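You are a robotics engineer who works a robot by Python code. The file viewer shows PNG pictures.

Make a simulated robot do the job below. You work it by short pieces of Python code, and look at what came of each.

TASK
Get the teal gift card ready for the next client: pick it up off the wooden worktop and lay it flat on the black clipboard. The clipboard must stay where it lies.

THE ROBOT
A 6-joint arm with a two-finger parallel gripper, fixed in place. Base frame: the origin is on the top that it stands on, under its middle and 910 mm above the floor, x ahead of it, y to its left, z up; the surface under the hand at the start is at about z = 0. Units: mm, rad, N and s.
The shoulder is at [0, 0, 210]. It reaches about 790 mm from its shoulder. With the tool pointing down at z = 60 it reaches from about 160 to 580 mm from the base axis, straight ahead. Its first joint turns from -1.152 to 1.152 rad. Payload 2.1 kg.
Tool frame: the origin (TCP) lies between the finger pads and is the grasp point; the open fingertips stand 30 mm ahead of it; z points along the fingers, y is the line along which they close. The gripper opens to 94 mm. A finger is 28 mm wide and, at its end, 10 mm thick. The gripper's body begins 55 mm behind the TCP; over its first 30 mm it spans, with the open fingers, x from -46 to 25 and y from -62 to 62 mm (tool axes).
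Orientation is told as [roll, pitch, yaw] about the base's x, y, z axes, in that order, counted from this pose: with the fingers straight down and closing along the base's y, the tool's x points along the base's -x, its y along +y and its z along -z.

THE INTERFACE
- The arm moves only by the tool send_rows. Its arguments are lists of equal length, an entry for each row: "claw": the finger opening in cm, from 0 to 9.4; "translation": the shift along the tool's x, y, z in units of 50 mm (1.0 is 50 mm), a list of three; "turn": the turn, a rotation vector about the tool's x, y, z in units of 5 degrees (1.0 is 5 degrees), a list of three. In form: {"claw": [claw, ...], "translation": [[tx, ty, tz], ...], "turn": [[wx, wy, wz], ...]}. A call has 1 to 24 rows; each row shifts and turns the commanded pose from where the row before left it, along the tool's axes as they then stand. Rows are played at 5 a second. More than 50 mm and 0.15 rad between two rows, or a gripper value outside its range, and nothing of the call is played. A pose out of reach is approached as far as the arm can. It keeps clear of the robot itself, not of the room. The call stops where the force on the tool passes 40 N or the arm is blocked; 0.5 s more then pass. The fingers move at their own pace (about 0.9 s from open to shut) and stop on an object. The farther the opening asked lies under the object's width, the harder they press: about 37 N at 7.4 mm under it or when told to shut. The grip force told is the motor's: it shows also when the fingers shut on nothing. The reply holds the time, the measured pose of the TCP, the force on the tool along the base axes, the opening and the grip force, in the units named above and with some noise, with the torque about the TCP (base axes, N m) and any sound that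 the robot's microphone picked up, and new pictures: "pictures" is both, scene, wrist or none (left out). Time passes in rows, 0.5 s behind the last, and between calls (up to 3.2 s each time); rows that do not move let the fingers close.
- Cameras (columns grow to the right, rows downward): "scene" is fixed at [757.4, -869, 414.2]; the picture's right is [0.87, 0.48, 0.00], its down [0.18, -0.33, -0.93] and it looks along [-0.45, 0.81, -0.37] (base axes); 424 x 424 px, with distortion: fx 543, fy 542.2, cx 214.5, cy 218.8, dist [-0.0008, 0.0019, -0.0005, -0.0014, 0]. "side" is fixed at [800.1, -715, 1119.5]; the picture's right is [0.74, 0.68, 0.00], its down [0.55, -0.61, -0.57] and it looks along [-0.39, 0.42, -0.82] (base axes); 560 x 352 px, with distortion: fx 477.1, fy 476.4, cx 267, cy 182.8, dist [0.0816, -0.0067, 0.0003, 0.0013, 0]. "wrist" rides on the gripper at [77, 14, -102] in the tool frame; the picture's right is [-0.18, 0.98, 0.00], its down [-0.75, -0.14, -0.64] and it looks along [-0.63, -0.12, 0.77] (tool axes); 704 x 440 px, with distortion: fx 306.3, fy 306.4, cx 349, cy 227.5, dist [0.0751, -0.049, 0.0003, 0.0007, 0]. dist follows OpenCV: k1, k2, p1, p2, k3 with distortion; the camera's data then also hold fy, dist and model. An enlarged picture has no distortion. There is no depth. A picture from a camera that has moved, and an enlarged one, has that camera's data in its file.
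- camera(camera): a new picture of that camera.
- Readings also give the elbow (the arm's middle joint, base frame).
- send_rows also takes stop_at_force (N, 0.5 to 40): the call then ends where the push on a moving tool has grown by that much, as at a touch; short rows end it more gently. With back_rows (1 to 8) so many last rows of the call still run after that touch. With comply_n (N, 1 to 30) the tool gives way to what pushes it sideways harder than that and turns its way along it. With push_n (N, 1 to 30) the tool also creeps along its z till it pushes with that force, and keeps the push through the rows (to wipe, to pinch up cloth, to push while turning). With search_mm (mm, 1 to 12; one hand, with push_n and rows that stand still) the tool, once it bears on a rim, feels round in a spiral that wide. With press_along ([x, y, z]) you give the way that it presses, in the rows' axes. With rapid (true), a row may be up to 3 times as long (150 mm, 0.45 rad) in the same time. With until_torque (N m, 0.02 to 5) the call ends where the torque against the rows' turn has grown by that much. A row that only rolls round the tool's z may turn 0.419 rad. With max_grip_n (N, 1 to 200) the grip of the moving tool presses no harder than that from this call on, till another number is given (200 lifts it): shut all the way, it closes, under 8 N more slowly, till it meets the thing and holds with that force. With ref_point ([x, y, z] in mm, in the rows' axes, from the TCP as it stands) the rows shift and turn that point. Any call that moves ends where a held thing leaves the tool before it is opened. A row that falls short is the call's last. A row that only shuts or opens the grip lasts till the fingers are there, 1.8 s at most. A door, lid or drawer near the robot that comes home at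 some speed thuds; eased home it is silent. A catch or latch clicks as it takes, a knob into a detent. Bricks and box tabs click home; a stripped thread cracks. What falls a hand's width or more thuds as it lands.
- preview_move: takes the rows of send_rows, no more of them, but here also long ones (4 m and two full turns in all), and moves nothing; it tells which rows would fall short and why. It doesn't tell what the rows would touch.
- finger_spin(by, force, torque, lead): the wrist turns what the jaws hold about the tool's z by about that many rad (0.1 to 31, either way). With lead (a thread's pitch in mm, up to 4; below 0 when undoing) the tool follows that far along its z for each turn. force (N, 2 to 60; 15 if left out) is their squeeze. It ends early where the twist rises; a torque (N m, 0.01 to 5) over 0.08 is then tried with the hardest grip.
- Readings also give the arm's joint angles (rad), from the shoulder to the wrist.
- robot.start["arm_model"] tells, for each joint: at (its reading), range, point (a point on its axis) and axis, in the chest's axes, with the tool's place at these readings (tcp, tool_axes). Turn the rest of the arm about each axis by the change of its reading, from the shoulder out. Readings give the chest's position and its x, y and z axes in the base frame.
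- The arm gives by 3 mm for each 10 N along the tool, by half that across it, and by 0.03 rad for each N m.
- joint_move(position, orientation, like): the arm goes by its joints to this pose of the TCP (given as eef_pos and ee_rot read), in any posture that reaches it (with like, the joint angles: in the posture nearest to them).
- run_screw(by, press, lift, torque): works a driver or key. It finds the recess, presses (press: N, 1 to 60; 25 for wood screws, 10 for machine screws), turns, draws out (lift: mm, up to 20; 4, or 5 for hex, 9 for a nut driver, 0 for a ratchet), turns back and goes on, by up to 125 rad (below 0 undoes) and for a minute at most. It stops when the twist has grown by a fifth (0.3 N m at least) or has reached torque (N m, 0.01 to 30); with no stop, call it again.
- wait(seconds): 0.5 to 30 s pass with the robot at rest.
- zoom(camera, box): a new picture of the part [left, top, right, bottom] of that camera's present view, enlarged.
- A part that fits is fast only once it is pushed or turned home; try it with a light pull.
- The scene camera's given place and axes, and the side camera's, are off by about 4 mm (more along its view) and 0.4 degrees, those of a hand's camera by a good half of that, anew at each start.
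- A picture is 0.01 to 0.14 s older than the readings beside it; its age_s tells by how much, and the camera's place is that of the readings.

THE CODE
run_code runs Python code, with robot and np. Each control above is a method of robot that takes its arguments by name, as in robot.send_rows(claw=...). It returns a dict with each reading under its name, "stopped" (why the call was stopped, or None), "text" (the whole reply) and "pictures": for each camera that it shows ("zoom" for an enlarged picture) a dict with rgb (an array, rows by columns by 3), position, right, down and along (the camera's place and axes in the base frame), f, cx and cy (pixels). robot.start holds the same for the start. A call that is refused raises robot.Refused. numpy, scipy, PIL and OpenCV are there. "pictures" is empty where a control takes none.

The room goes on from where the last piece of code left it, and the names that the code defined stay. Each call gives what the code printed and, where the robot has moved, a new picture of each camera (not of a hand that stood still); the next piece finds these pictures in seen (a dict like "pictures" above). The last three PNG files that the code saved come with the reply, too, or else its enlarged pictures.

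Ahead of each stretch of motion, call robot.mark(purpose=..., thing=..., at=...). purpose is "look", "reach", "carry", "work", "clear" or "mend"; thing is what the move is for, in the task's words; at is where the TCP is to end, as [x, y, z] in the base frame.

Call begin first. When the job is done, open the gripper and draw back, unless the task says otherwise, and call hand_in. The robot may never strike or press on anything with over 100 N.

Request:
begin()

```text
The code runs in /workdir/runs/start0.
time_s: 0.0
eef_pos: [342.6, 87.8, 288.7]
ee_rot: [0.002, -0.002, 0.001]
force: [0.0, -0.1, 0.0]
moment: [0.0, -0.03, 0.02]
finger_gap: 94.0
finger_force: 0.0
joint angles: [-0.251, 0.021, 0.0, 1.47, 0.0, 1.569, 0.251]
elbow: [5.3, -1.4, 460.0]
chest position: [0.6, -0.3, 210.3]
chest axes: [[1.0, 0.0004, 0.0], [-0.0004, 1.0, 0.0], [0.0, 0.0, 1.0]]
at 0 s; pictures: scene, wrist, side
```

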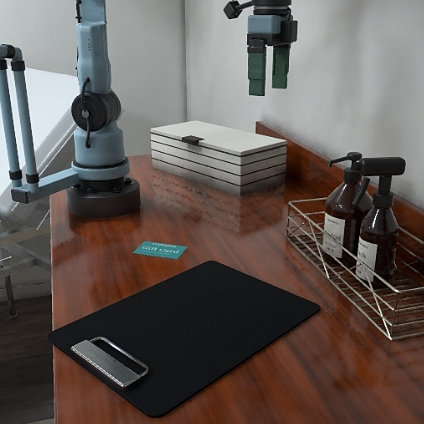

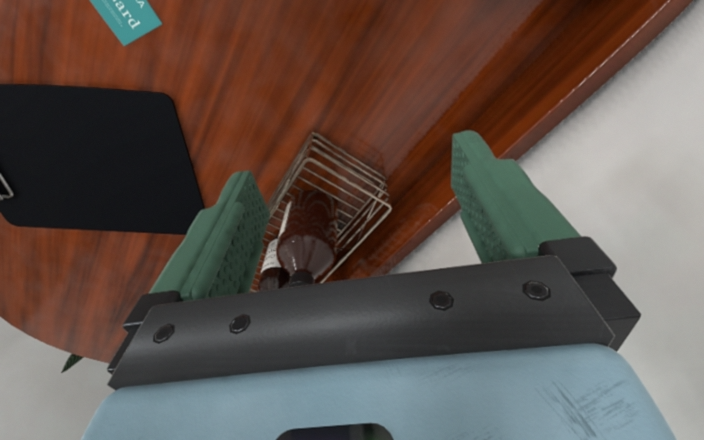

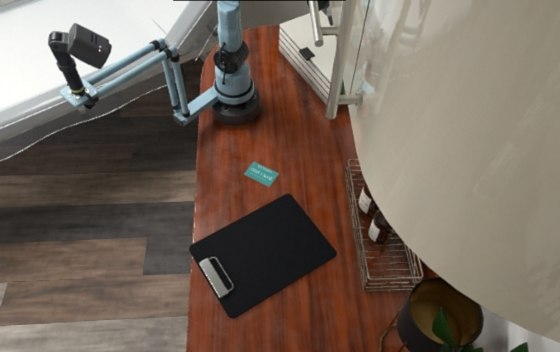

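```python
print(robot.start.keys())
print(robot.start['text'])
print(robot.start['arm_model'])
for k,v in robot.start['pictures'].items():
    print(k,{a:b for a,b in v.items() if a!='rgb'})
z1=robot.zoom(camera='scene',box=[110,205,210,305])
z2=robot.zoom(camera='side',box=[180,120,310,230])
z3=robot.zoom(camera='wrist',box=[50,0,210,100])
print(z1['text'])
for z in (z1,z2,z3):
    print({a:(b if a!='rgb' else b.shape) for a,b in z['pictures']['zoom'].items()})
```

```text
dict_keys(['stopped', 'text', 'time_s', 'eef_pos', 'ee_rot', 'force', 'moment', 'finger_gap', 'finger_force', 'joint angles', 'elbow', 'chest position', 'chest axes', 'pictures', 'arm_model'])
time_s: 0.0
eef_pos: [342.6, 87.8, 288.7]
ee_rot: [0.002, -0.002, 0.001]
force: [0.0, -0.1, 0.0]
moment: [0.0, -0.03, 0.02]
finger_gap: 94.0
finger_force: 0.0
joint angles: [-0.251, 0.021, 0.0, 1.47, 0.0, 1.569, 0.251]
elbow: [5.3, -1.4, 460.0]
chest position: [0.6, -0.3, 210.3]
chest axes: [[1.0, 0.0004, 0.0], [-0.0004, 1.0, 0.0], [0.0, 0.0, 1.0]]
{'at': [-0.25168, 0.02042, 0.0, 1.46974, -0.00035, 1.56975, 0.2515], 'range': [[-1.11701, 1.11701], [-0.90757, 1.46608], [0.0, 0.0], [0.48869, 2.9147], [-2.86234, 2.86234], [-2.00713, 2.00713], [-3.00197, 3.00197]], 'point': [[0.0, 0.0, -110.0], [0.0, 0.0, 0.0], [1.5, 0.4, 75.0], [5.0, 1.3, 250.0], [245.9, 63.2, 275.2], [342.7, 88.1, 275.2], [342.8, 88.1, 214.2]], 'axis': [[0.0, 0.0, -1.0], [0.0, 0.0, 0.0], [0.0, 0.0, 0.0], [0.0, 0.0, 0.0], [0.9685, 0.2489, 0.0], [-0.2489, 0.9685, -0.0004], [0.0011, -0.0001, -1.0]], 'slides': [False, False, False, False, False, False, False], 'tcp': [342.9, 88.1, 79.2], 'tool_axes': [[-1.0, -0.0001, -0.0011], [-0.0001, 1.0, -0.0001], [0.0011, -0.0001, -1.0]]}
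scene {'position': array([ 757.4, -869. ,  414.2]), 'right': array([0.8747, 0.4846, 0.    ]), 'down': array([ 0.1804, -0.3256, -0.9281]), 'along': array([-0.4498,  0.8119, -0.3722]), 'f': 543.0, 'cx': 214.5, 'cy': 218.8, 'fy': 542.2, 'dist': array([-0.0008,  0.0019, -0.0005, -0.0014,  0.    ]), 'model': 'radial', 'age_s': 0.119}
wrist {'position': array([266. , 102.3, 391.1]), 'right': array([ 0.1835,  0.983 , -0.001 ]), 'down': array([ 0.7538, -0.14  ,  0.642 ]), 'along': array([ 0.631 , -0.1185, -0.7668]), 'f': 306.3, 'cx': 349.0, 'cy': 227.5, 'fy': 306.4, 'dist': array([ 0.0751, -0.049 ,  0.0003,  0.0007,  0.    ]), 'model': 'radial', 'age_s': 0.025}
side {'position': array([ 800.1, -715. , 1119.5]), 'right': array([0.7375, 0.6753, 0.    ]), 'down': array([ 0.5546, -0.6057, -0.5706]), 'along': array([-0.3853,  0.4208, -0.8212]), 'f': 477.1, 'cx': 267.0, 'cy': 182.8, 'fy': 476.4, 'dist': array([ 0.0816, -0.0067,  0.0003,  0.0013,  0.    ]), 'model': 'radial', 'age_s': 0.122}
4.23 times; it has an f, cx and cy of its own
{'position': array([ 757.4, -869. ,  414.2]), 'right': array([0.8747, 0.4846, 0.    ]), 'down': array([ 0.1804, -0.3256, -0.9281]), 'along': array([-0.4498,  0.8119, -0.3722]), 'f': 2298.4, 'cx': 442.5, 'cy': 58.4, 'age_s': 0.119, 'rgb': (424, 424, 3)}
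{'position': array([ 800.1, -715. , 1119.5]), 'right': array([0.7375, 0.6753, 0.    ]), 'down': array([ 0.5546, -0.6057, -0.5706]), 'along': array([-0.3853,  0.4208, -0.8212]), 'f': 1518.0, 'cx': 349.7, 'cy': 199.7, 'age_s': 0.122, 'rgb': (350, 560, 3)}
{'position': array([266. , 102.3, 391.1]), 'right': array([ 0.1835,  0.983 , -0.001 ]), 'down': array([ 0.7538, -0.14  ,  0.642 ]), 'along': array([ 0.631 , -0.1185, -0.7668]), 'f': 1307.9, 'cx': 1280.1, 'cy': 971.7, 'age_s': 0.025, 'rgb': (442, 704, 3)}
at 0 s; pictures: 002_zoom.png, 003_zoom.png, 004_zoom.png
```

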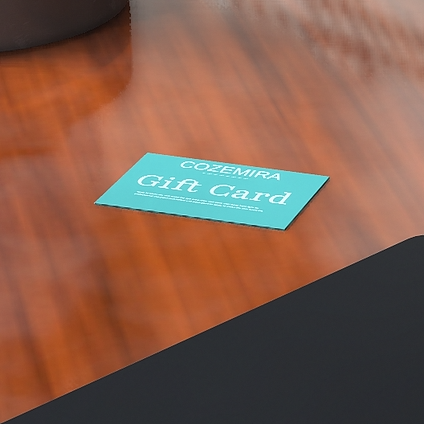

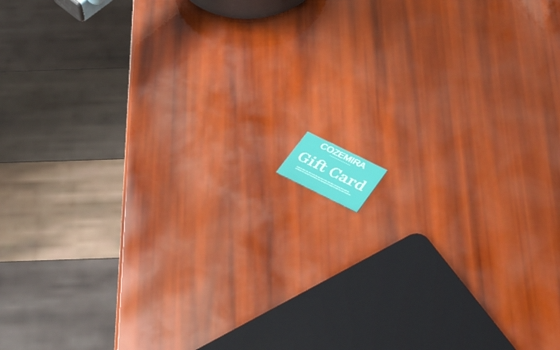

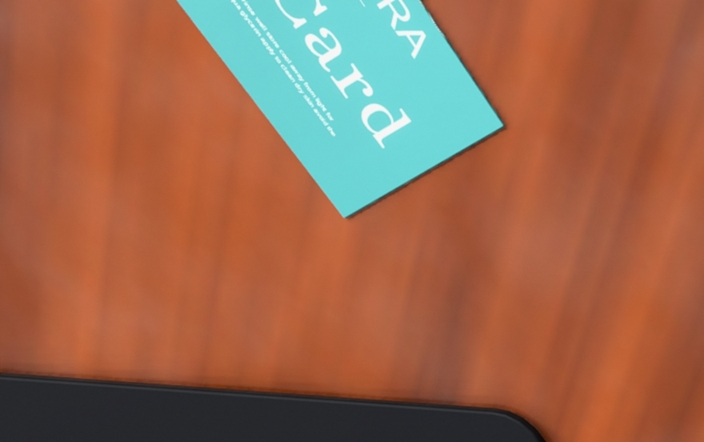

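```python
import cv2
from PIL import Image
np.set_printoptions(precision=2,suppress=True)
def ray(c,u,v):
    if 'dist' in c:
        K=np.array([[c['f'],0,c['cx']],[0,c.get('fy',c['f']),c['cy']],[0,0,1]])
        x,y=cv2.undistortPoints(np.array([[[u,v]]],float),K,np.array(c['dist']))[0,0]
    else:
        x=(u-c['cx'])/c['f'];y=(v-c['cy'])/c['f']
    d=x*np.array(c['right'])+y*np.array(c['down'])+np.array(c['along'])
    return np.array(c['position']),d/np.linalg.norm(d)
def onz(c,u,v,z=0):
    p,d=ray(c,u,v);return p+d*(z-p[2])/d[2]
def proj(c,P):
    q=np.array(P,float)-c['position'];q=np.array([q@c['right'],q@c['down'],q@c['along']])
    K=np.array([[c['f'],0,c['cx']],[0,c.get('fy',c['f']),c['cy']],[0,0,1]])
    return cv2.projectPoints(q[None],np.zeros(3),np.zeros(3),K,np.array(c.get('dist',np.zeros(5)),float))[0][0,0]
def tri(*rays):
    A=np.zeros((3,3));b=np.zeros(3)
    for p,d in rays:
        M=np.eye(3)-np.outer(d,d);A+=M;b+=M@p
    X=np.linalg.solve(A,b)
    return X,[np.linalg.norm(np.cross(X-p,d)) for p,d in rays]
Z1,Z2,Z3=[z['pictures']['zoom'] for z in (z1,z2,z3)]
a=[(148,152),(329.5,176.5),(284.5,229),(94,203)]
b=[(308,131),(387.5,169.5),(357,211.5),(276,172)]
for p,q in zip(a,b):
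    print(onz(Z1,*p),onz(Z2,*q),tri(ray(Z1,*p),ray(Z2,*q)))
print(onz(Z3,503,125),onz(Z3,344,217))
print(tri(ray(Z3,503,125),ray(Z1,*a[1]),ray(Z2,*b[1])))
print(tri(ray(Z3,344,217),ray(Z1,*a[2]),ray(Z2,*b[2])))
S=robot.start['pictures']
print('edge',[onz(Z2,*p) for p in [(133,5),(127,130),(122,240),(116,345)]])
print('edge scene',[onz(S['scene'],*p) for p in [(51,200),(51,260),(52,320),(55,420)]])
print('clip side',[onz(S['side'],*p) for p in [(290,192),(338,255),(232,320),(188,246)]])
print('clip scene',[onz(S['scene'],*p) for p in [(211,259),(324,306),(154,420),(46,334)]])
for k in S:
    Image.fromarray(S[k]['rgb']).resize((S[k]['rgb'].shape[1]*2,S[k]['rgb'].shape[0]*2),Image.LANCZOS).save(k+'_big.png')
```

```text
[ 197.18 -124.9     0.  ] [ 193.94 -110.25    0.  ] (array([ 186.04, -105.88,  -10.23]), [np.float64(2.579503711653126), np.float64(2.5795037116533504)])
[ 280.42 -108.11    0.  ] [277.61 -93.4    0.  ] (array([270.65, -88.43, -10.48]), [np.float64(2.2034704035986987), np.float64(2.2034704035985655)])
[ 291.13 -160.57    0.  ] [ 288.32 -146.41    0.  ] (array([ 281.41, -141.89,  -10.64]), [np.float64(2.1865202832153052), np.float64(2.1865202832154282)])
[ 208.06 -178.39    0.  ] [ 204.68 -163.99    0.  ] (array([ 196.7 , -160.  ,  -10.59]), [np.float64(2.599441044277149), np.float64(2.5994410442769342)])
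[ 277.25 -100.2     0.  ] [ 288.26 -152.78    0.  ]
(array([277.01, -98.26,  -1.07]), [np.float64(2.2287897071985894), np.float64(4.029045714087132), np.float64(4.895122196445902)])
(array([ 287.81, -151.04,   -1.12]), [np.float64(2.121453264002593), np.float64(4.110163482594489), np.float64(4.72124449868971)])
edge [array([ -40.58, -113.23,    0.  ]), array([  69.31, -222.79,    0.  ]), array([ 155.98, -308.85,    0.  ]), array([ 230.32, -384.12,    0.  ])]
edge scene [array([-118.39,  -43.94,    0.  ]), array([ 103.27, -268.9 ,    0.  ]), array([ 242.79, -408.55,    0.  ]), array([ 387.8, -551.7,    0. ])]
clip side [array([ 344.  , -120.89,    0.  ]), array([ 562.78, -185.14,    0.  ]), array([ 481.07, -489.45,    0.  ]), array([ 258.56, -428.8 ,    0.  ])]
clip scene [array([ 342.23, -132.08,    0.  ]), array([ 563.52, -188.21,    0.  ]), array([ 479.93, -500.79,    0.  ]), array([ 260.82, -437.92,    0.  ])]
at 0 s; pictures: scene_big.png, wrist_big.png, side_big.png
```

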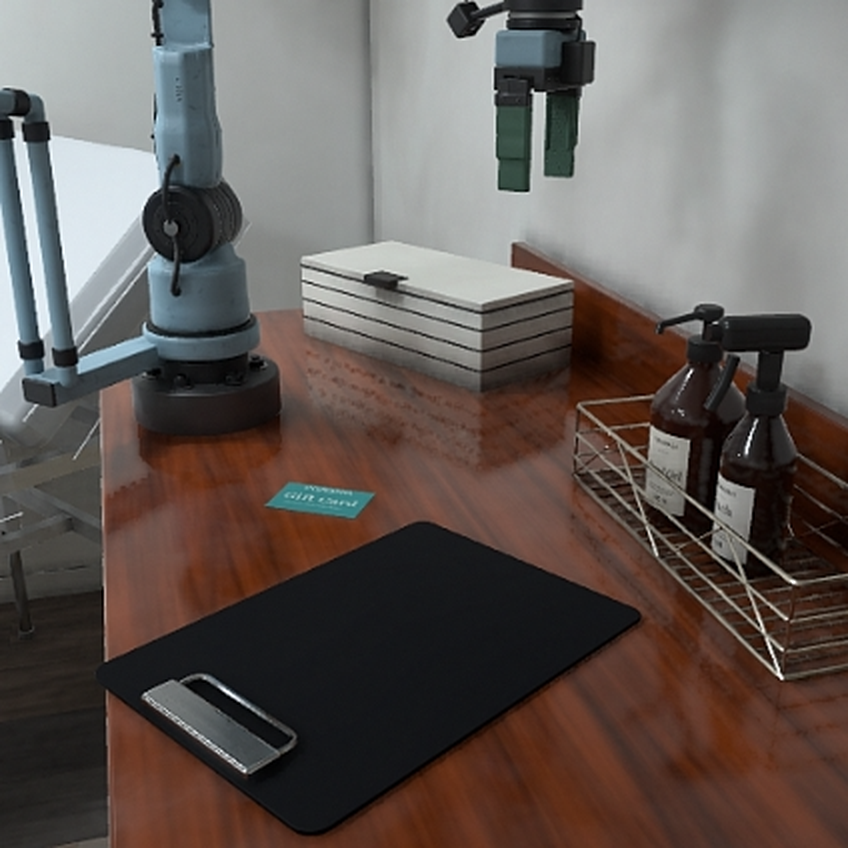

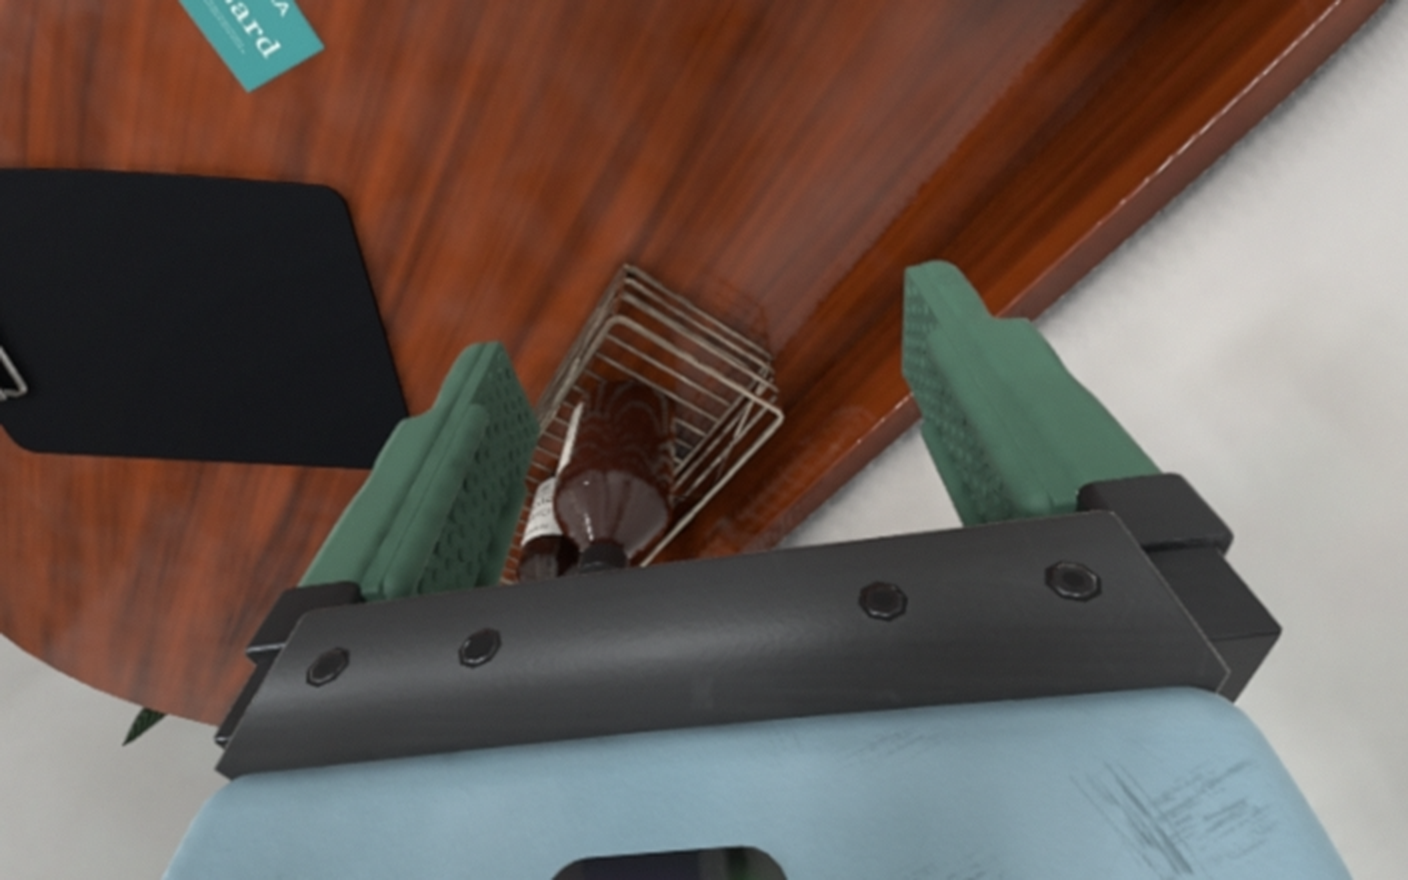

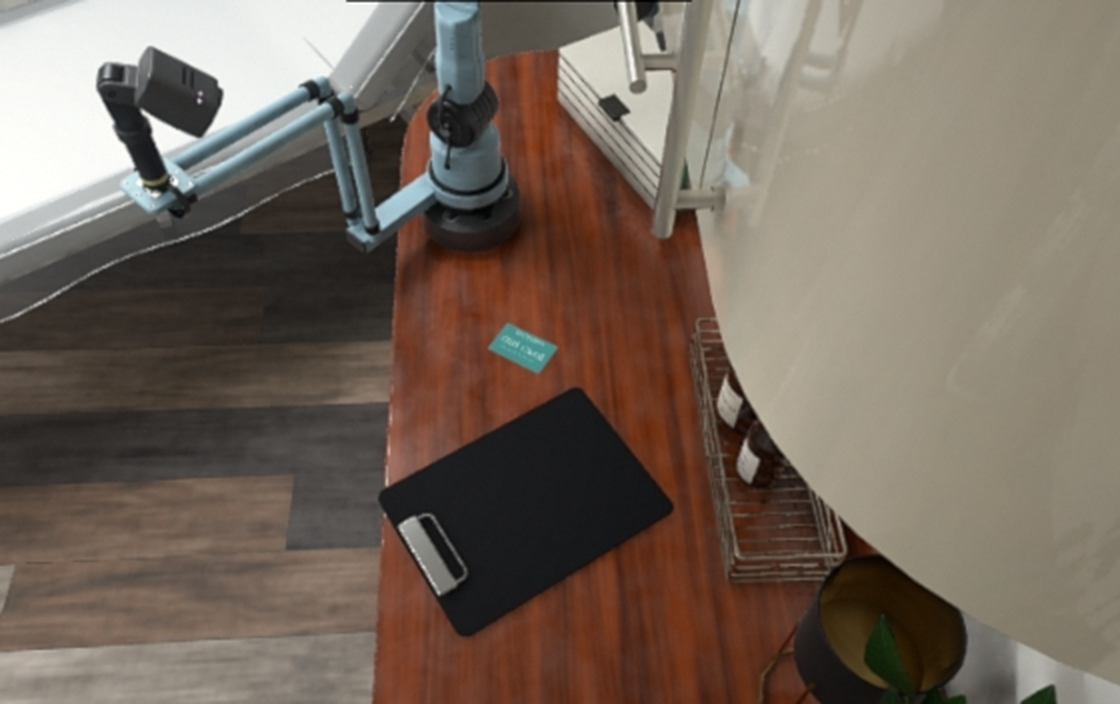

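```python
z4=robot.zoom(camera='scene',box=[235,40,305,110])
z5=robot.zoom(camera='wrist',box=[420,115,560,203])
z6=robot.zoom(camera='scene',box=[126,215,196,285])
```

```text
at 0 s; pictures: 005_zoom.png, 006_zoom.png, 007_zoom.png
```

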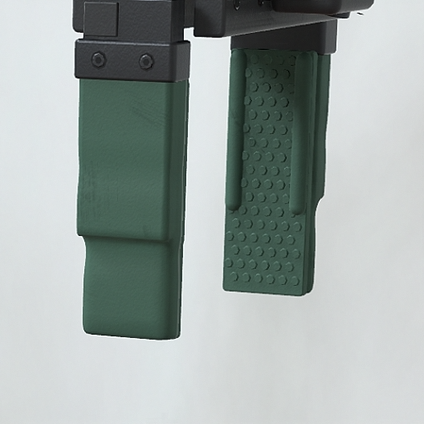

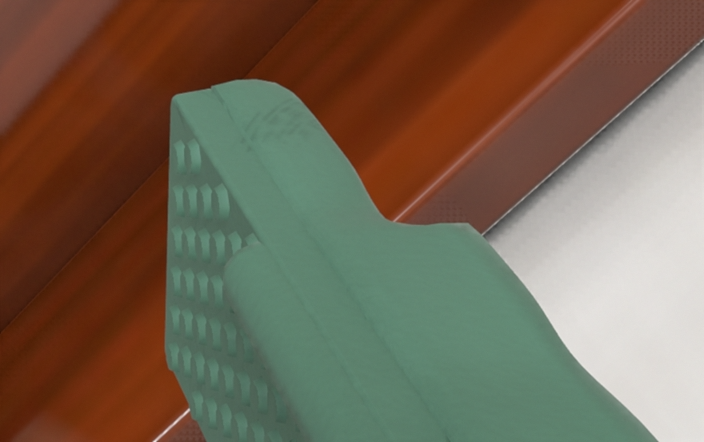

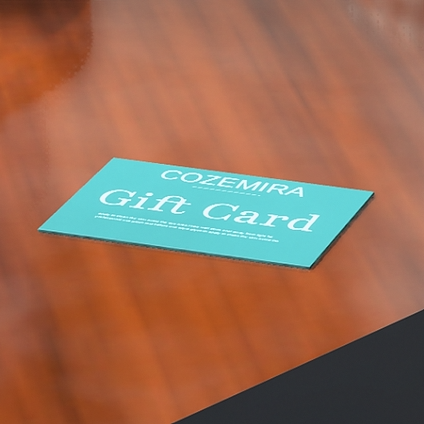

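```python
from scipy.spatial.transform import Rotation as Rot, Slerp
R0=np.diag([-1.,1,-1])
def Rof(rpy): return Rot.from_euler('xyz',rpy).as_matrix()@R0
def rows_from(poses,claws,p0,Ra):
    T=[];W=[]
    p=np.array(p0,float);R=Ra
    for q,Q in poses:
        T.append((R.T@(np.array(q)-p)/50).tolist())
        W.append((np.degrees(Rot.from_matrix(R.T@Q).as_rotvec())/5).tolist())
        p=np.array(q,float);R=Q
    return dict(claw=[float(c) for c in claws],translation=T,turn=W)
def ease(n):
    t=np.arange(1,n+1)/n
    return t*t*(3-2*t)
def bez(P,s):
    P=[np.array(p,float) for p in P]
    while len(P)>1: P=[(1-s)*a+s*b for a,b in zip(P[:-1],P[1:])]
    return P[0]
def path(P,Ra,Rb,c0,c1,n):
    sl=Slerp([0,1],Rot.from_matrix([Ra,Rb]))
    s=ease(n)
    return rows_from([(bez(P,u),sl(u).as_matrix()) for u in s],c0+(c1-c0)*s,P[0],Ra)
p0=np.array([342.7,87.9,288.9]);Ra=Rof([0.001,-0.001,0.0])
yaw=np.radians(11.6)
tgt=np.array([241,-135,65.])
rows=path([p0,[255,-110,200],tgt],Ra,Rof([0,0,yaw]),9.4,7.2,14)
print(np.linalg.norm(rows['translation'],axis=1))
print(robot.preview_move(**rows)['text'])
robot.mark(purpose='reach',thing='teal gift card',at=[241,-135,30])
r=robot.send_rows(**rows)
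print(r['text'])
```

```text
[0.14 0.37 0.55 0.67 0.74 0.75 0.73 0.68 0.62 0.54 0.45 0.35 0.23 0.08]
every row is in reach
time_s: 3.4
eef_pos: [240.9, -135.2, 65.4]
ee_rot: [-0.002, -0.002, 0.199]
force: [-0.1, -0.1, 0.1]
moment: [-0.04, -0.02, 0.01]
finger_gap: 72.5
finger_force: 0.0
joint angles: [0.511, 0.087, 0.0, 2.482, -0.002, 1.567, -0.71]
elbow: [20.0, -11.7, 459.4]
joints allow a turn about the tool's z of: [3.665, -2.269]
chest position: [0.6, -0.3, 210.3]
chest axes: [[1.0, 0.0, 0.0], [0.0, 1.0, 0.0], [0.0, 0.0, 1.0]]
at 3 s; pictures: scene, wrist, side
```

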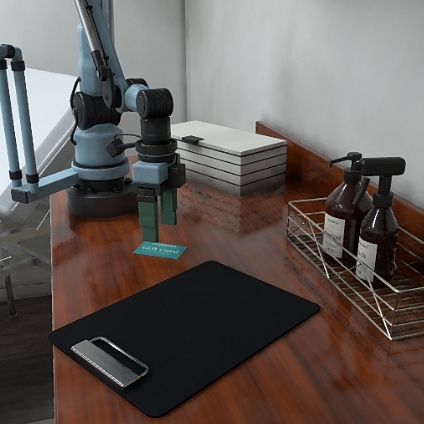

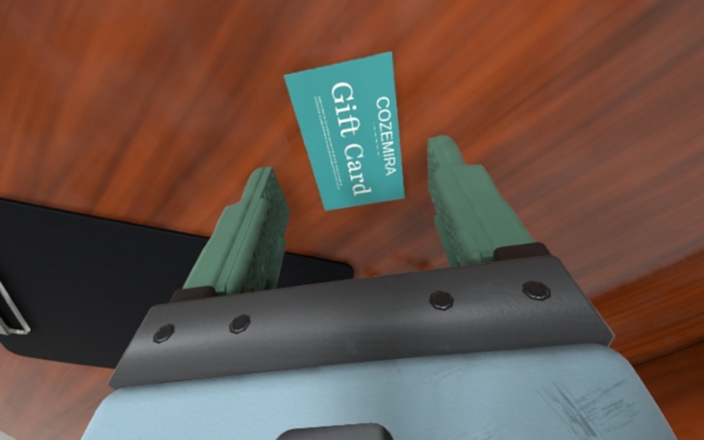

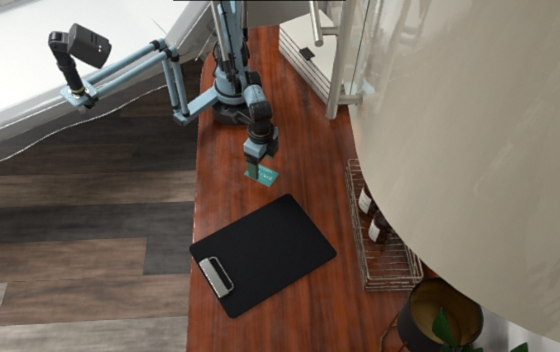

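```python
z7=robot.zoom(camera='wrist',box=[190,35,510,235]);Z7=z7['pictures']['zoom']
def card_corners(c):
    im=c['rgb'].astype(int)
    m=((im[...,1]-im[...,0]>40)&(im[...,2]-im[...,0]>40)&(im[...,2]>0.9*im[...,1])).astype(np.uint8)
    cs,_=cv2.findContours(m,cv2.RETR_EXTERNAL,cv2.CHAIN_APPROX_NONE)
    k=max(cs,key=cv2.contourArea)
    return cv2.approxPolyDP(cv2.convexHull(k),8,True)[:,0]
cc=card_corners(Z7);print(cc)
P=np.array([onz(Z7,*p,z=0.8) for p in cc]);print(P,P.mean(0))
for i in range(len(P)):
    d=P[(i+1)%len(P)]-P[i];print(np.linalg.norm(d),np.degrees(np.arctan2(d[1],d[0])))
Rn=Rof(r['ee_rot']);pn=np.array(r['eef_pos'])
im=Z7['rgb'].copy()
for sx in(-14,14):
    for sy in(-36,36):
        u=proj(Z7,pn+Rn@[sx,sy,30]);print(sx,sy,u);cv2.circle(im,tuple(int(round(x)) for x in u),3,(255,255,0),1)
Image.fromarray(im).save('a.png')
```

```text
[[442  38]
 [472 356]
 [299 384]
 [208  88]]
[[ 194.31 -116.55    0.8 ]
 [ 277.02  -99.32    0.8 ]
 [ 288.18 -150.56    0.8 ]
 [ 205.14 -168.38    0.8 ]] [ 241.16 -133.7     0.8 ]
84.49229258893722 11.76535031898553
52.43213765753215 -77.71802161862905
84.92785663072621 -167.88687210533234
52.9455177532715 101.8073029734067
-14 -36 [215.05 381.55]
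-14 36 [518.27 335.24]
14 -36 [174.98 278.1 ]
14 36 [514.38 219.52]
at 3 s; pictures: a.png
```

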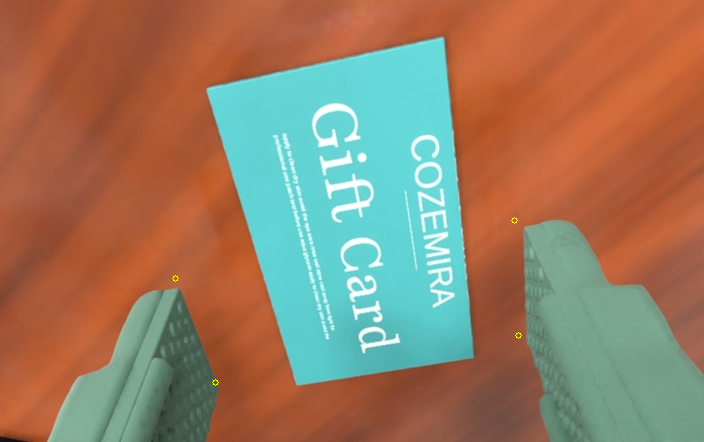

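```python
pc=tgt.copy();Rc=Rof([0,0,yaw])
yaw2=np.radians(11.95);Rg=Rof([0.001,0.001,yaw2])
zs=[60,55,50,45,40,36,34,33,32.2,31.4,30.6,29.8,29,28.2,27.4,26.6]
cl=[7.0,6.8,6.6,6.4]+[6.4]*(len(zs)-4)
rows=rows_from([([241.2,-135,z],Rg) for z in zs],cl,pc,Rc)
r=robot.send_rows(**rows,stop_at_force=1.5)
print(r['text'])
z=robot.zoom(camera='scene',box=[121,205,201,285])
z=robot.zoom(camera='wrist',box=[220,70,492,240])
```

```text
time_s: 6.7
eef_pos: [239.5, -136.3, 30.9]
ee_rot: [0.0, -0.002, 0.208]
force: [0.0, 0.1, -0.4]
moment: [-0.02, 0.0, -0.02]
finger_gap: 64.2
finger_force: 0.0
joint angles: [0.513, 0.269, 0.0, 2.69, 0.0, 1.569, -0.721]
elbow: [57.9, -32.5, 449.2]
joints allow a turn about the tool's z of: [3.665, -2.269]
chest position: [0.6, -0.3, 210.3]
chest axes: [[1.0, 0.0, 0.0], [0.0, 1.0, 0.0], [0.0, 0.0, 1.0]]
stopped in row 14: the force on the tool changed by as much as was asked; the commanded pose now lies on the row's line, as far along as the tool got
at 7 s; pictures: scene, wrist, side, 013_zoom.png, 014_zoom.png
```

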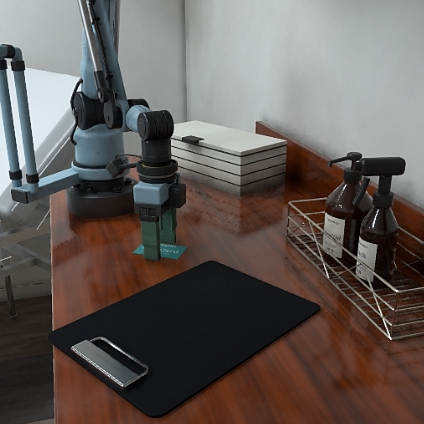

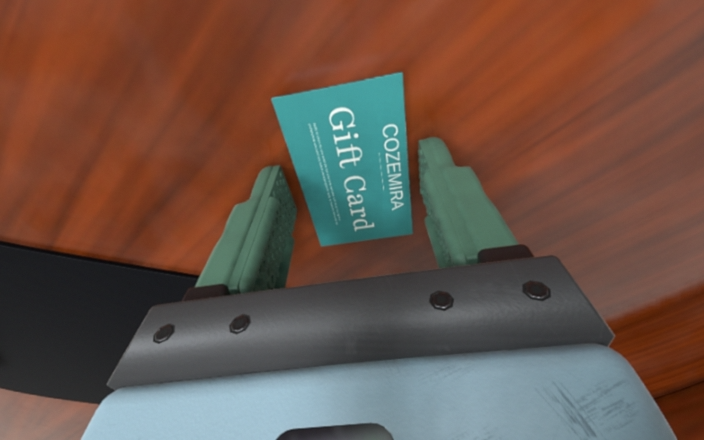

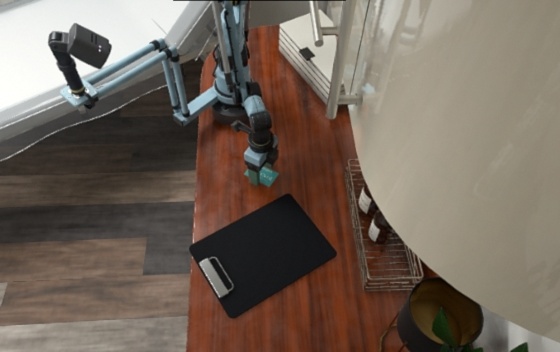

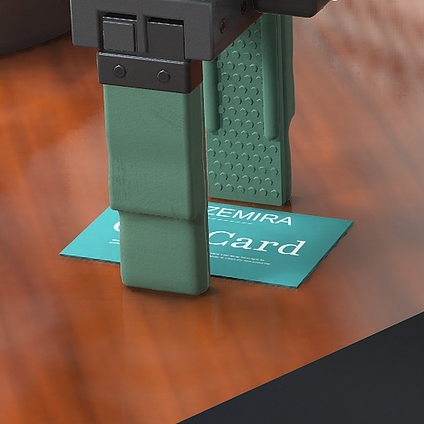

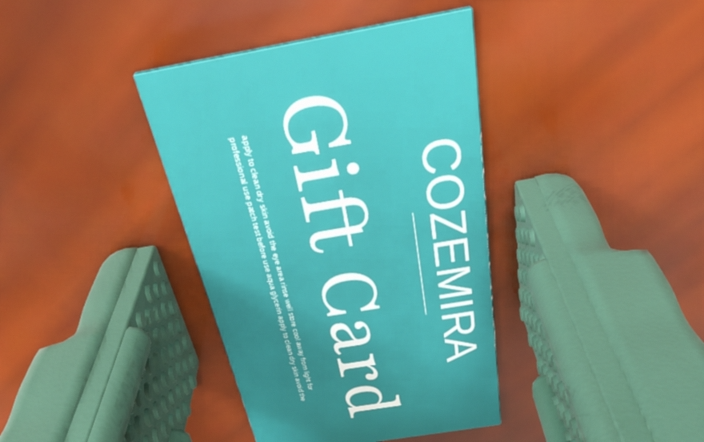

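```python
def still(cl): return dict(claw=list(cl),translation=[[0,0,0]]*len(cl),turn=[[0,0,0]]*len(cl))
r=robot.send_rows(**still([6.4]*5),push_n=3,max_grip_n=10)
print(r['text'])
if r['force'][2]>1.0:
    r=robot.send_rows(**still([0,0,0]),push_n=3,max_grip_n=10)
    print(r['text'])
z=robot.zoom(camera='scene',box=[121,205,201,285])
z=robot.zoom(camera='wrist',box=[220,70,492,240])
```

```text
time_s: 7.9
eef_pos: [239.5, -136.3, 30.7]
ee_rot: [0.0, 0.0, 0.208]
force: [0.7, 0.1, 3.8]
mean force: [0.18, 0.28, 3.08]
moment: [0.03, 0.11, -0.01]
finger_gap: 64.2
finger_force: 0.0
joint angles: [0.513, 0.271, 0.0, 2.69, 0.0, 1.571, -0.721]
elbow: [57.9, -32.5, 449.2]
joints allow a turn about the tool's z of: [3.665, -2.269]
chest position: [0.6, -0.3, 210.3]
chest axes: [[1.0, 0.0, 0.0], [0.0, 1.0, 0.0], [0.0, 0.0, 1.0]]
time_s: 9.9
eef_pos: [240.0, -136.2, 30.7]
ee_rot: [0.0, 0.0, 0.208]
force: [0.1, 0.8, 7.6]
mean force: [-0.27, -0.03, 4.39]
moment: [-0.1, 0.0, -0.02]
finger_gap: 53.2
finger_force: 10.3
joint angles: [0.511, 0.272, 0.0, 2.69, 0.0, 1.571, -0.719]
elbow: [57.9, -32.5, 449.2]
joints allow a turn about the tool's z of: [3.665, -2.269]
chest position: [0.6, -0.3, 210.3]
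chest axes: [[1.0, 0.0, 0.0], [0.0, 1.0, 0.0], [0.0, 0.0, 1.0]]
at 10 s; pictures: scene, wrist, side, 018_zoom.png, 019_zoom.png
```

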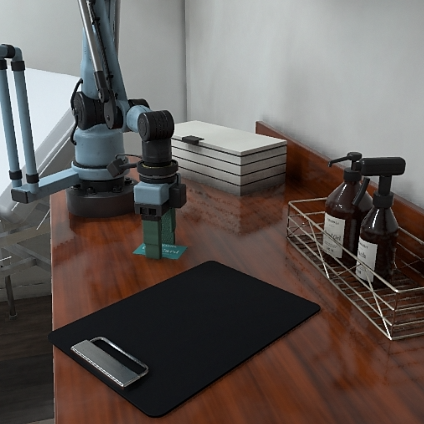

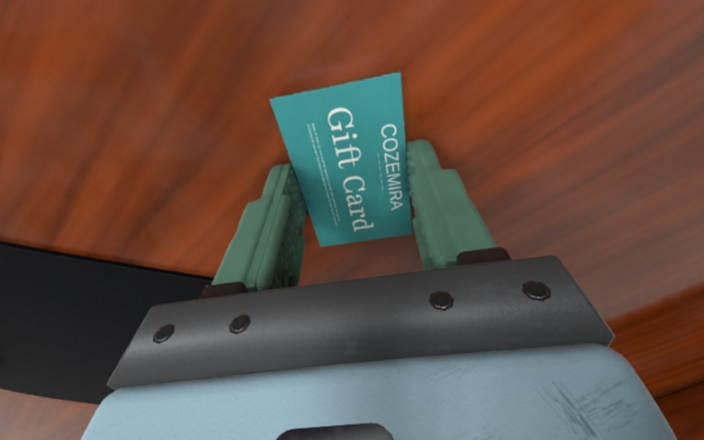

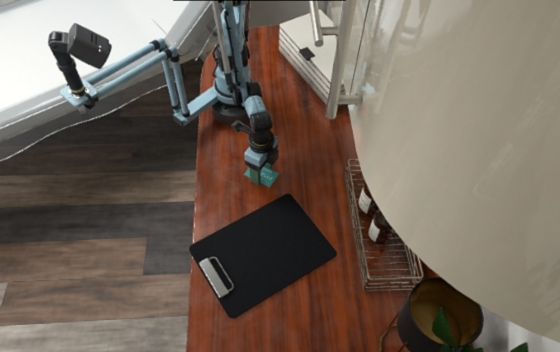

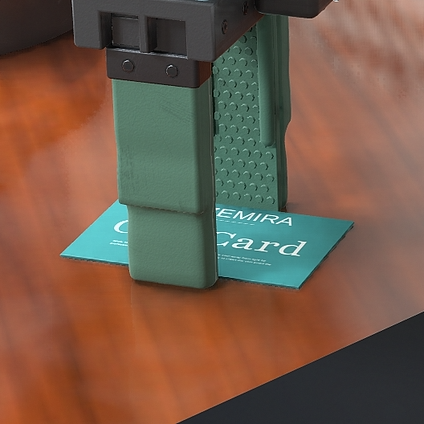

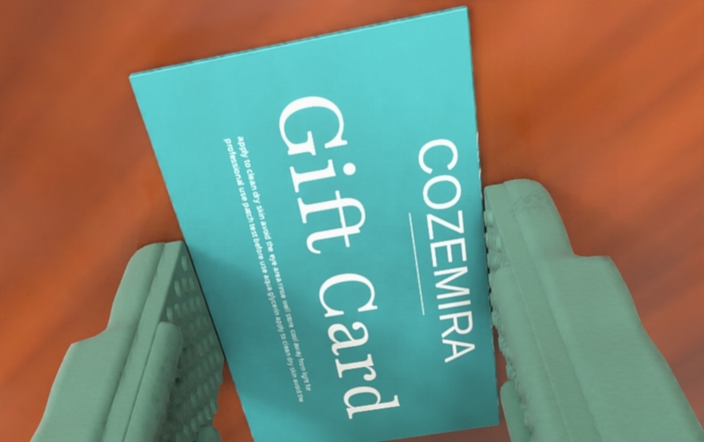

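```python
pc=np.array(r['eef_pos'],float);Rc=Rof(r['ee_rot'])
yaw3=np.radians(-15.5);Rp=Rof([0,0,yaw3])
place=np.array([415,-295,34.])
rows=path([pc,pc+[0,0,22],pc+[0,0,55],[415,-295,80],[415,-295,46]],Rc,Rc,0,0,18)
# turn only once the card is off the wood
s=ease(18);Pz=[pc,pc+[0,0,22],pc+[0,0,55],[415,-295,80],[415,-295,46]]
sl=Slerp([0,1],Rot.from_matrix([Rc,Rp]))
def sm(x): x=np.clip(x,0,1);return x*x*(3-2*x)
poses=[(bez(Pz,u),sl(sm((u-0.15)/0.8)).as_matrix()) for u in s]
print(np.array([p for p,_ in poses]))
rows=rows_from(poses,[0]*18,pc,Rc)
print(robot.preview_move(**rows)['text'])
robot.mark(purpose='carry',thing='teal gift card',at=place.tolist())
r=robot.send_rows(**rows)
print(r['text'])
z=robot.zoom(camera='scene',box=[140,255,240,355])
z=robot.zoom(camera='wrist',box=[220,70,492,240])
```

```text
[[ 240.   -136.2    31.49]
 [ 240.03 -136.22   33.79]
 [ 240.27 -136.44   37.5 ]
 [ 241.27 -137.36   42.47]
 [ 244.03 -139.86   48.39]
 [ 249.83 -145.12   54.76]
 [ 259.87 -154.23   60.95]
 [ 274.89 -167.86   66.28]
 [ 294.69 -185.82   70.11]
 [ 318.06 -207.03   71.99]
 [ 342.85 -229.53   71.72]
 [ 366.45 -250.94   69.39]
 [ 386.38 -269.03   65.41]
 [ 400.96 -282.26   60.39]
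 [ 409.79 -290.27   55.13]
 [ 413.82 -293.93   50.46]
 [ 414.92 -294.93   47.2 ]
 [ 415.   -295.     46.  ]]
every row is in reach
time_s: 13.2
eef_pos: [366.9, -250.2, 67.0]
ee_rot: [0.001, -0.001, -0.193]
force: [-0.6, -0.2, 0.0]
moment: [0.0, -0.02, 0.0]
finger_gap: 39.3
finger_force: 0.0
joint angles: [0.6, 0.618, 0.0, 2.22, 0.0, 1.573, -0.408]
elbow: [120.3, -81.7, 415.9]
joints allow a turn about the tool's z of: [3.316, -2.443]
chest position: [0.6, -0.3, 210.3]
chest axes: [[1.0, 0.0, 0.0], [0.0, 1.0, 0.0], [0.0, 0.0, 1.0]]
stopped in row 13: the held thing left the tool; the commanded pose is now the measured one
at 14 s; pictures: scene, wrist, side, 023_zoom.png, 024_zoom.png
```

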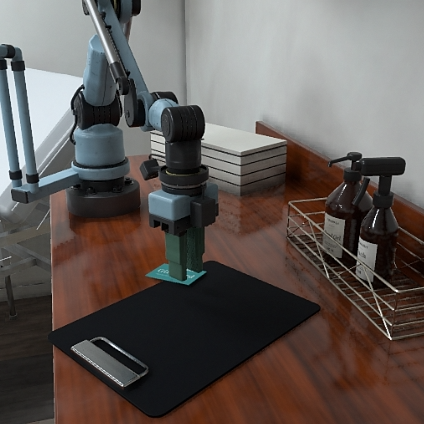

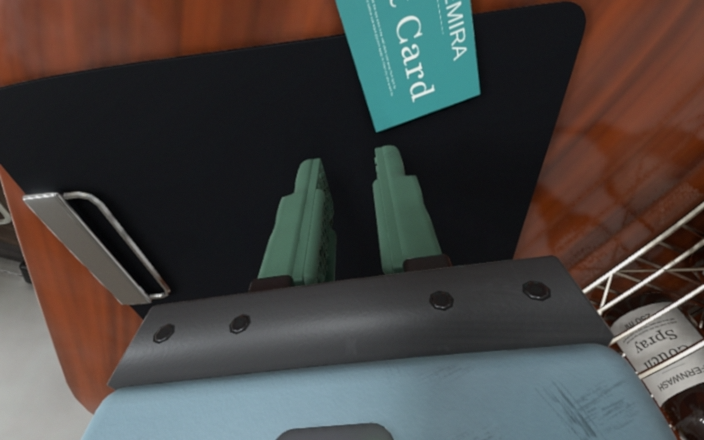

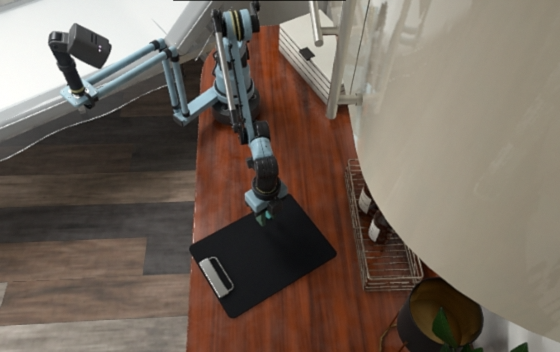

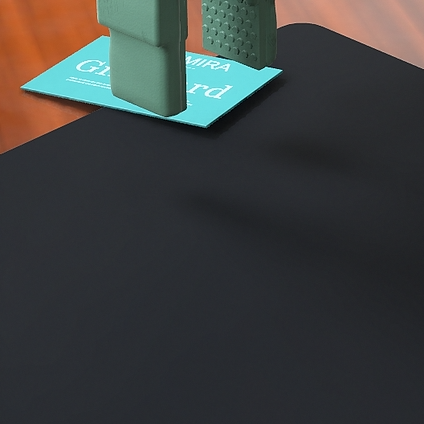

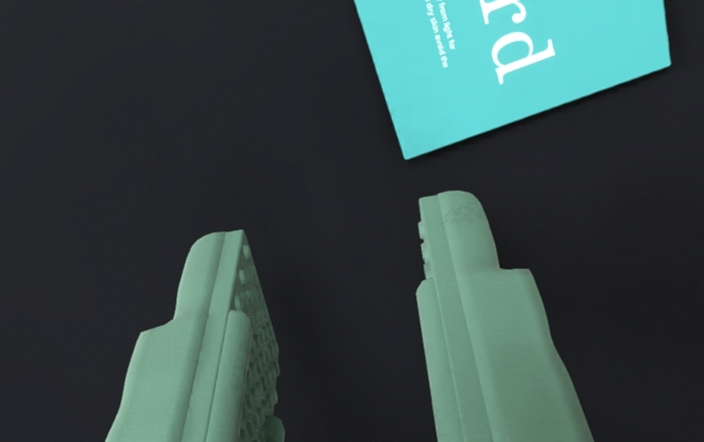

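```python
za=robot.zoom(camera='scene',box=[140,240,210,310])['pictures']['zoom']
zb=robot.zoom(camera='wrist',box=[290,0,530,150])['pictures']['zoom']
zc=robot.zoom(camera='side',box=[220,180,316,240])['pictures']['zoom']
print(robot.camera(camera='wrist')['text'])
Image.fromarray(za['rgb']).resize((1272,1272),Image.LANCZOS).save('a.png')
Image.fromarray(zb['rgb']).resize((1408,880),Image.LANCZOS).save('b.png')
Image.fromarray(zc['rgb']).save('c.png')
print(zb['rgb'].shape)
```

```text
taken
(442, 704, 3)
at 15 s; pictures: a.png, b.png, c.png
```

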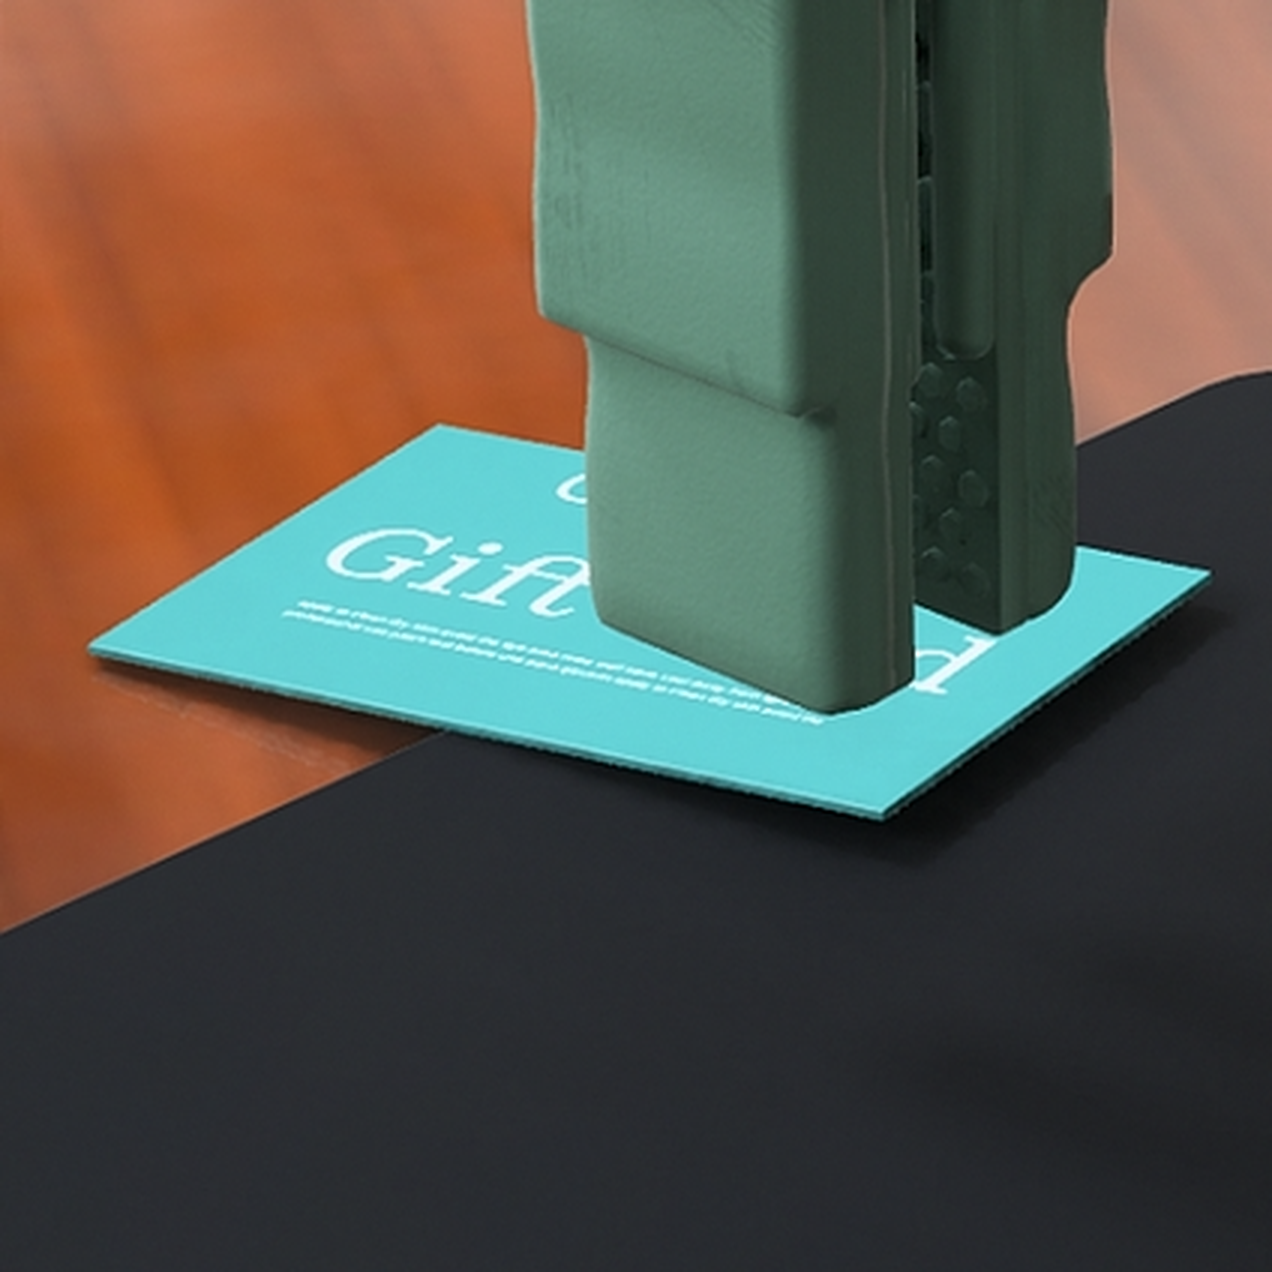

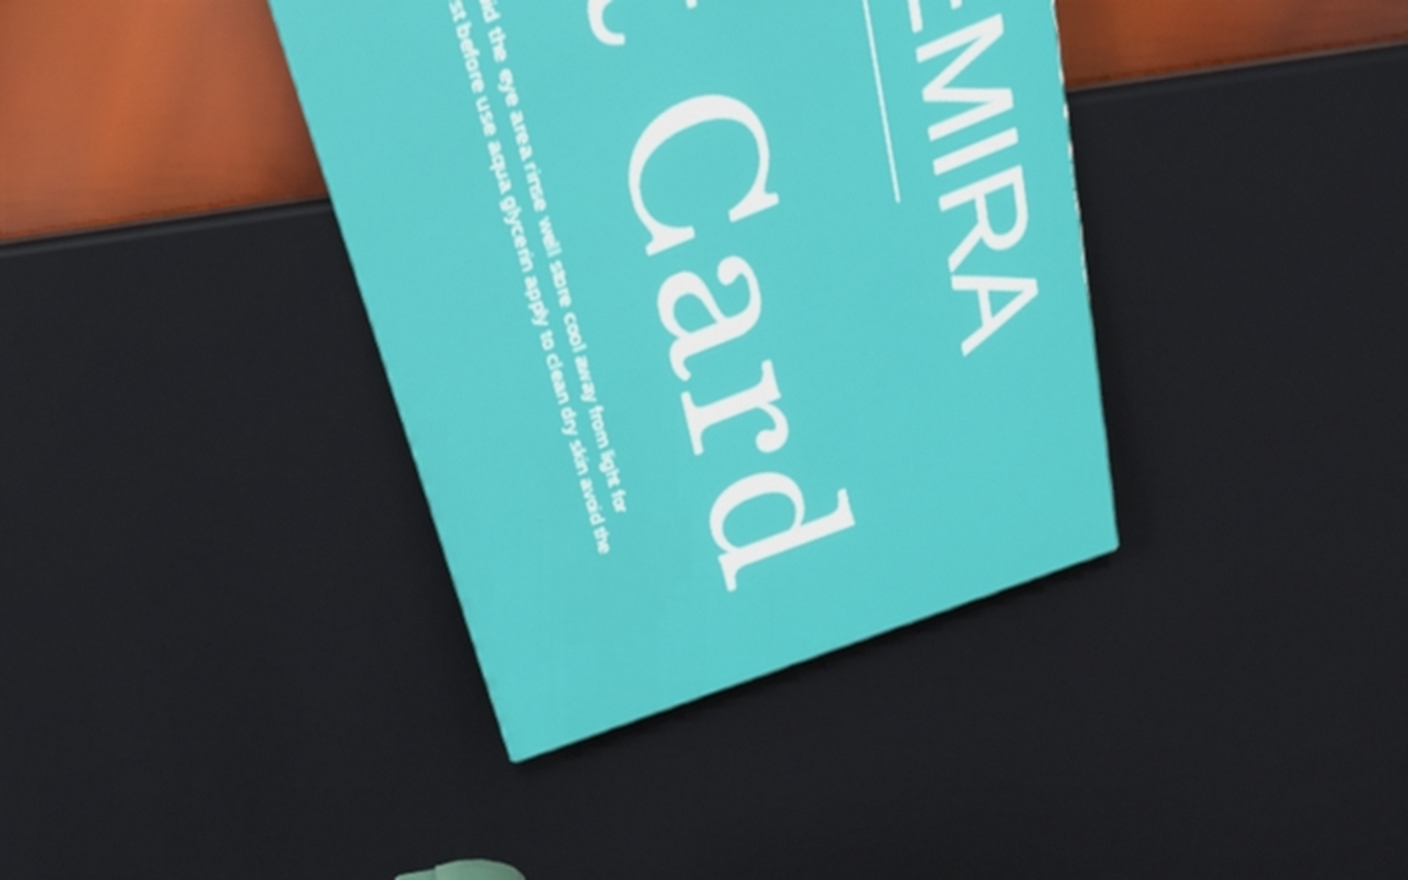

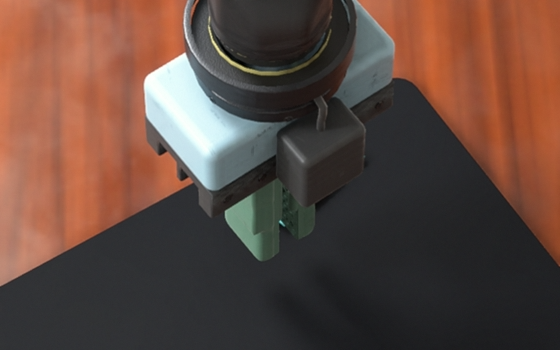

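```python
from scipy.optimize import least_squares
def cardP(c,rpy,L=85.6,W=54):
    M=Rot.from_euler('xyz',rpy).as_matrix()
    return np.array([np.array(c)+M@[sx*L/2,sy*W/2,0] for sx,sy in[(-1,1),(1,1),(1,-1),(-1,-1)]])
P0=cardP([241.2,-135.4,0.8],[0,0,np.radians(11.9)])
def adj(c,w):
    M=Rot.from_rotvec(w).as_matrix();d=dict(c)
    for k in('right','down','along'): d[k]=M@c[k]
    return d
f=lambda w:np.concatenate([proj(adj(Z1,w),P)-p for P,p in zip(P0,a)]+[w*50])
sol=least_squares(f,np.zeros(3));ws=sol.x;print(np.degrees(ws),sol.fun)
zA=adj(za,ws)
ps=np.array([(440,423),(1213,571),(884,812),(87,647)])/3
pw={1:(1118/2,547/2*442/440),2:(513/2,764/2*442/440)}
for i in(1,2): print(tri(ray(zA,*ps[i]),ray(zb,*pw[i])))
for i,zz in enumerate([0.8,7,7,0.8]): print(onz(zA,*ps[i],z=zz))
for i in(1,2): print('w',onz(zb,*pw[i],z=7))
def g(x):
    P=cardP(x[:3],x[3:])
    return np.concatenate([proj(zA,Q)-p for Q,p in zip(P,ps)]+[[3*(min(P[0,2],P[3,2])-0.8)]])
so=least_squares(g,[320,-200,4,0,-0.07,0]);print(so.x[:3],np.degrees(so.x[3:]),so.fun);print(cardP(so.x[:3],so.x[3:]))
print('rim w',[onz(zb,u/2,v/2,3) for u,v in[(0,250),(328,208),(1068,98),(1400,50)]])
print('rim s',[onz(zA,u/3,v/3,3) for u,v in[(0,935),(445,732),(1078,445)]])
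```

```text
[ 0.32 -0.03 -0.03] [-1.07  0.63 -0.2   0.27  0.55 -0.16  0.71 -0.74  0.28 -0.03 -0.03]
(array([ 362.37, -178.67,    6.44]), [np.float64(0.15358572876379548), np.float64(0.15358572876370086)])
(array([ 361.05, -232.91,    7.33]), [np.float64(0.07975504558784208), np.float64(0.07975504558782864)])
[ 278.2  -178.14    0.8 ]
[ 362.94 -179.4     7.  ]
[ 360.69 -232.48    7.  ]
[ 275.88 -231.54    0.8 ]
w [ 362.   -178.93    7.  ]
w [ 361.25 -232.89    7.  ]
[ 320.25 -206.71    4.64] [-0.66 -4.65 -1.58] [-0.21  0.28 -0.39 -0.07 -0.11  0.1   0.71 -0.18  0.17]
[[ 278.38 -178.55    0.86]
 [ 363.66 -180.9     7.8 ]
 [ 362.13 -234.87    8.42]
 [ 276.84 -232.52    1.47]]
rim w [array([ 307.52, -257.49,    3.  ]), array([ 314.47, -232.25,    3.  ]), array([ 328.53, -177.47,    3.  ]), array([ 334.63, -154.02,    3.  ])]
rim s [array([ 302.85, -281.32,    3.  ]), array([ 315.4 , -232.65,    3.  ]), array([ 335.32, -156.48,    3.  ])]
at 15 s; pictures: none, as the robot has not moved
```

```python
pc=np.array(r['eef_pos'],float);Rc=Rof(r['ee_rot'])
yaw4=np.radians(-1.4);Rg=Rof([0,0,yaw4])
t2=np.array([344,-206.8,47.])
rows=path([pc,[348,-214,66],t2],Rc,Rg,6.6,6.6,8)
robot.mark(purpose='mend',thing='teal gift card',at=[344,-207,34])
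r=robot.send_rows(**rows)
print(r['text'])
z=robot.zoom(camera='scene',box=[140,230,220,310])
zw=robot.zoom(camera='wrist',box=[180,0,532,220])['pictures']['zoom']
```

```text
time_s: 17.3
eef_pos: [344.2, -206.7, 46.5]
ee_rot: [0.0, -0.001, -0.027]
force: [0.7, 0.0, -0.6]
moment: [-0.01, -0.02, 0.01]
finger_gap: 66.0
finger_force: 0.0
joint angles: [0.543, 0.548, 0.0, 2.386, 0.0, 1.571, -0.517]
elbow: [110.6, -67.0, 424.7]
joints allow a turn about the tool's z of: [3.491, -2.443]
chest position: [0.6, -0.3, 210.3]
chest axes: [[1.0, 0.0, 0.0], [0.0, 1.0, 0.0], [0.0, 0.0, 1.0]]
at 17 s; pictures: scene, wrist, side, 031_zoom.png, 032_zoom.png
```

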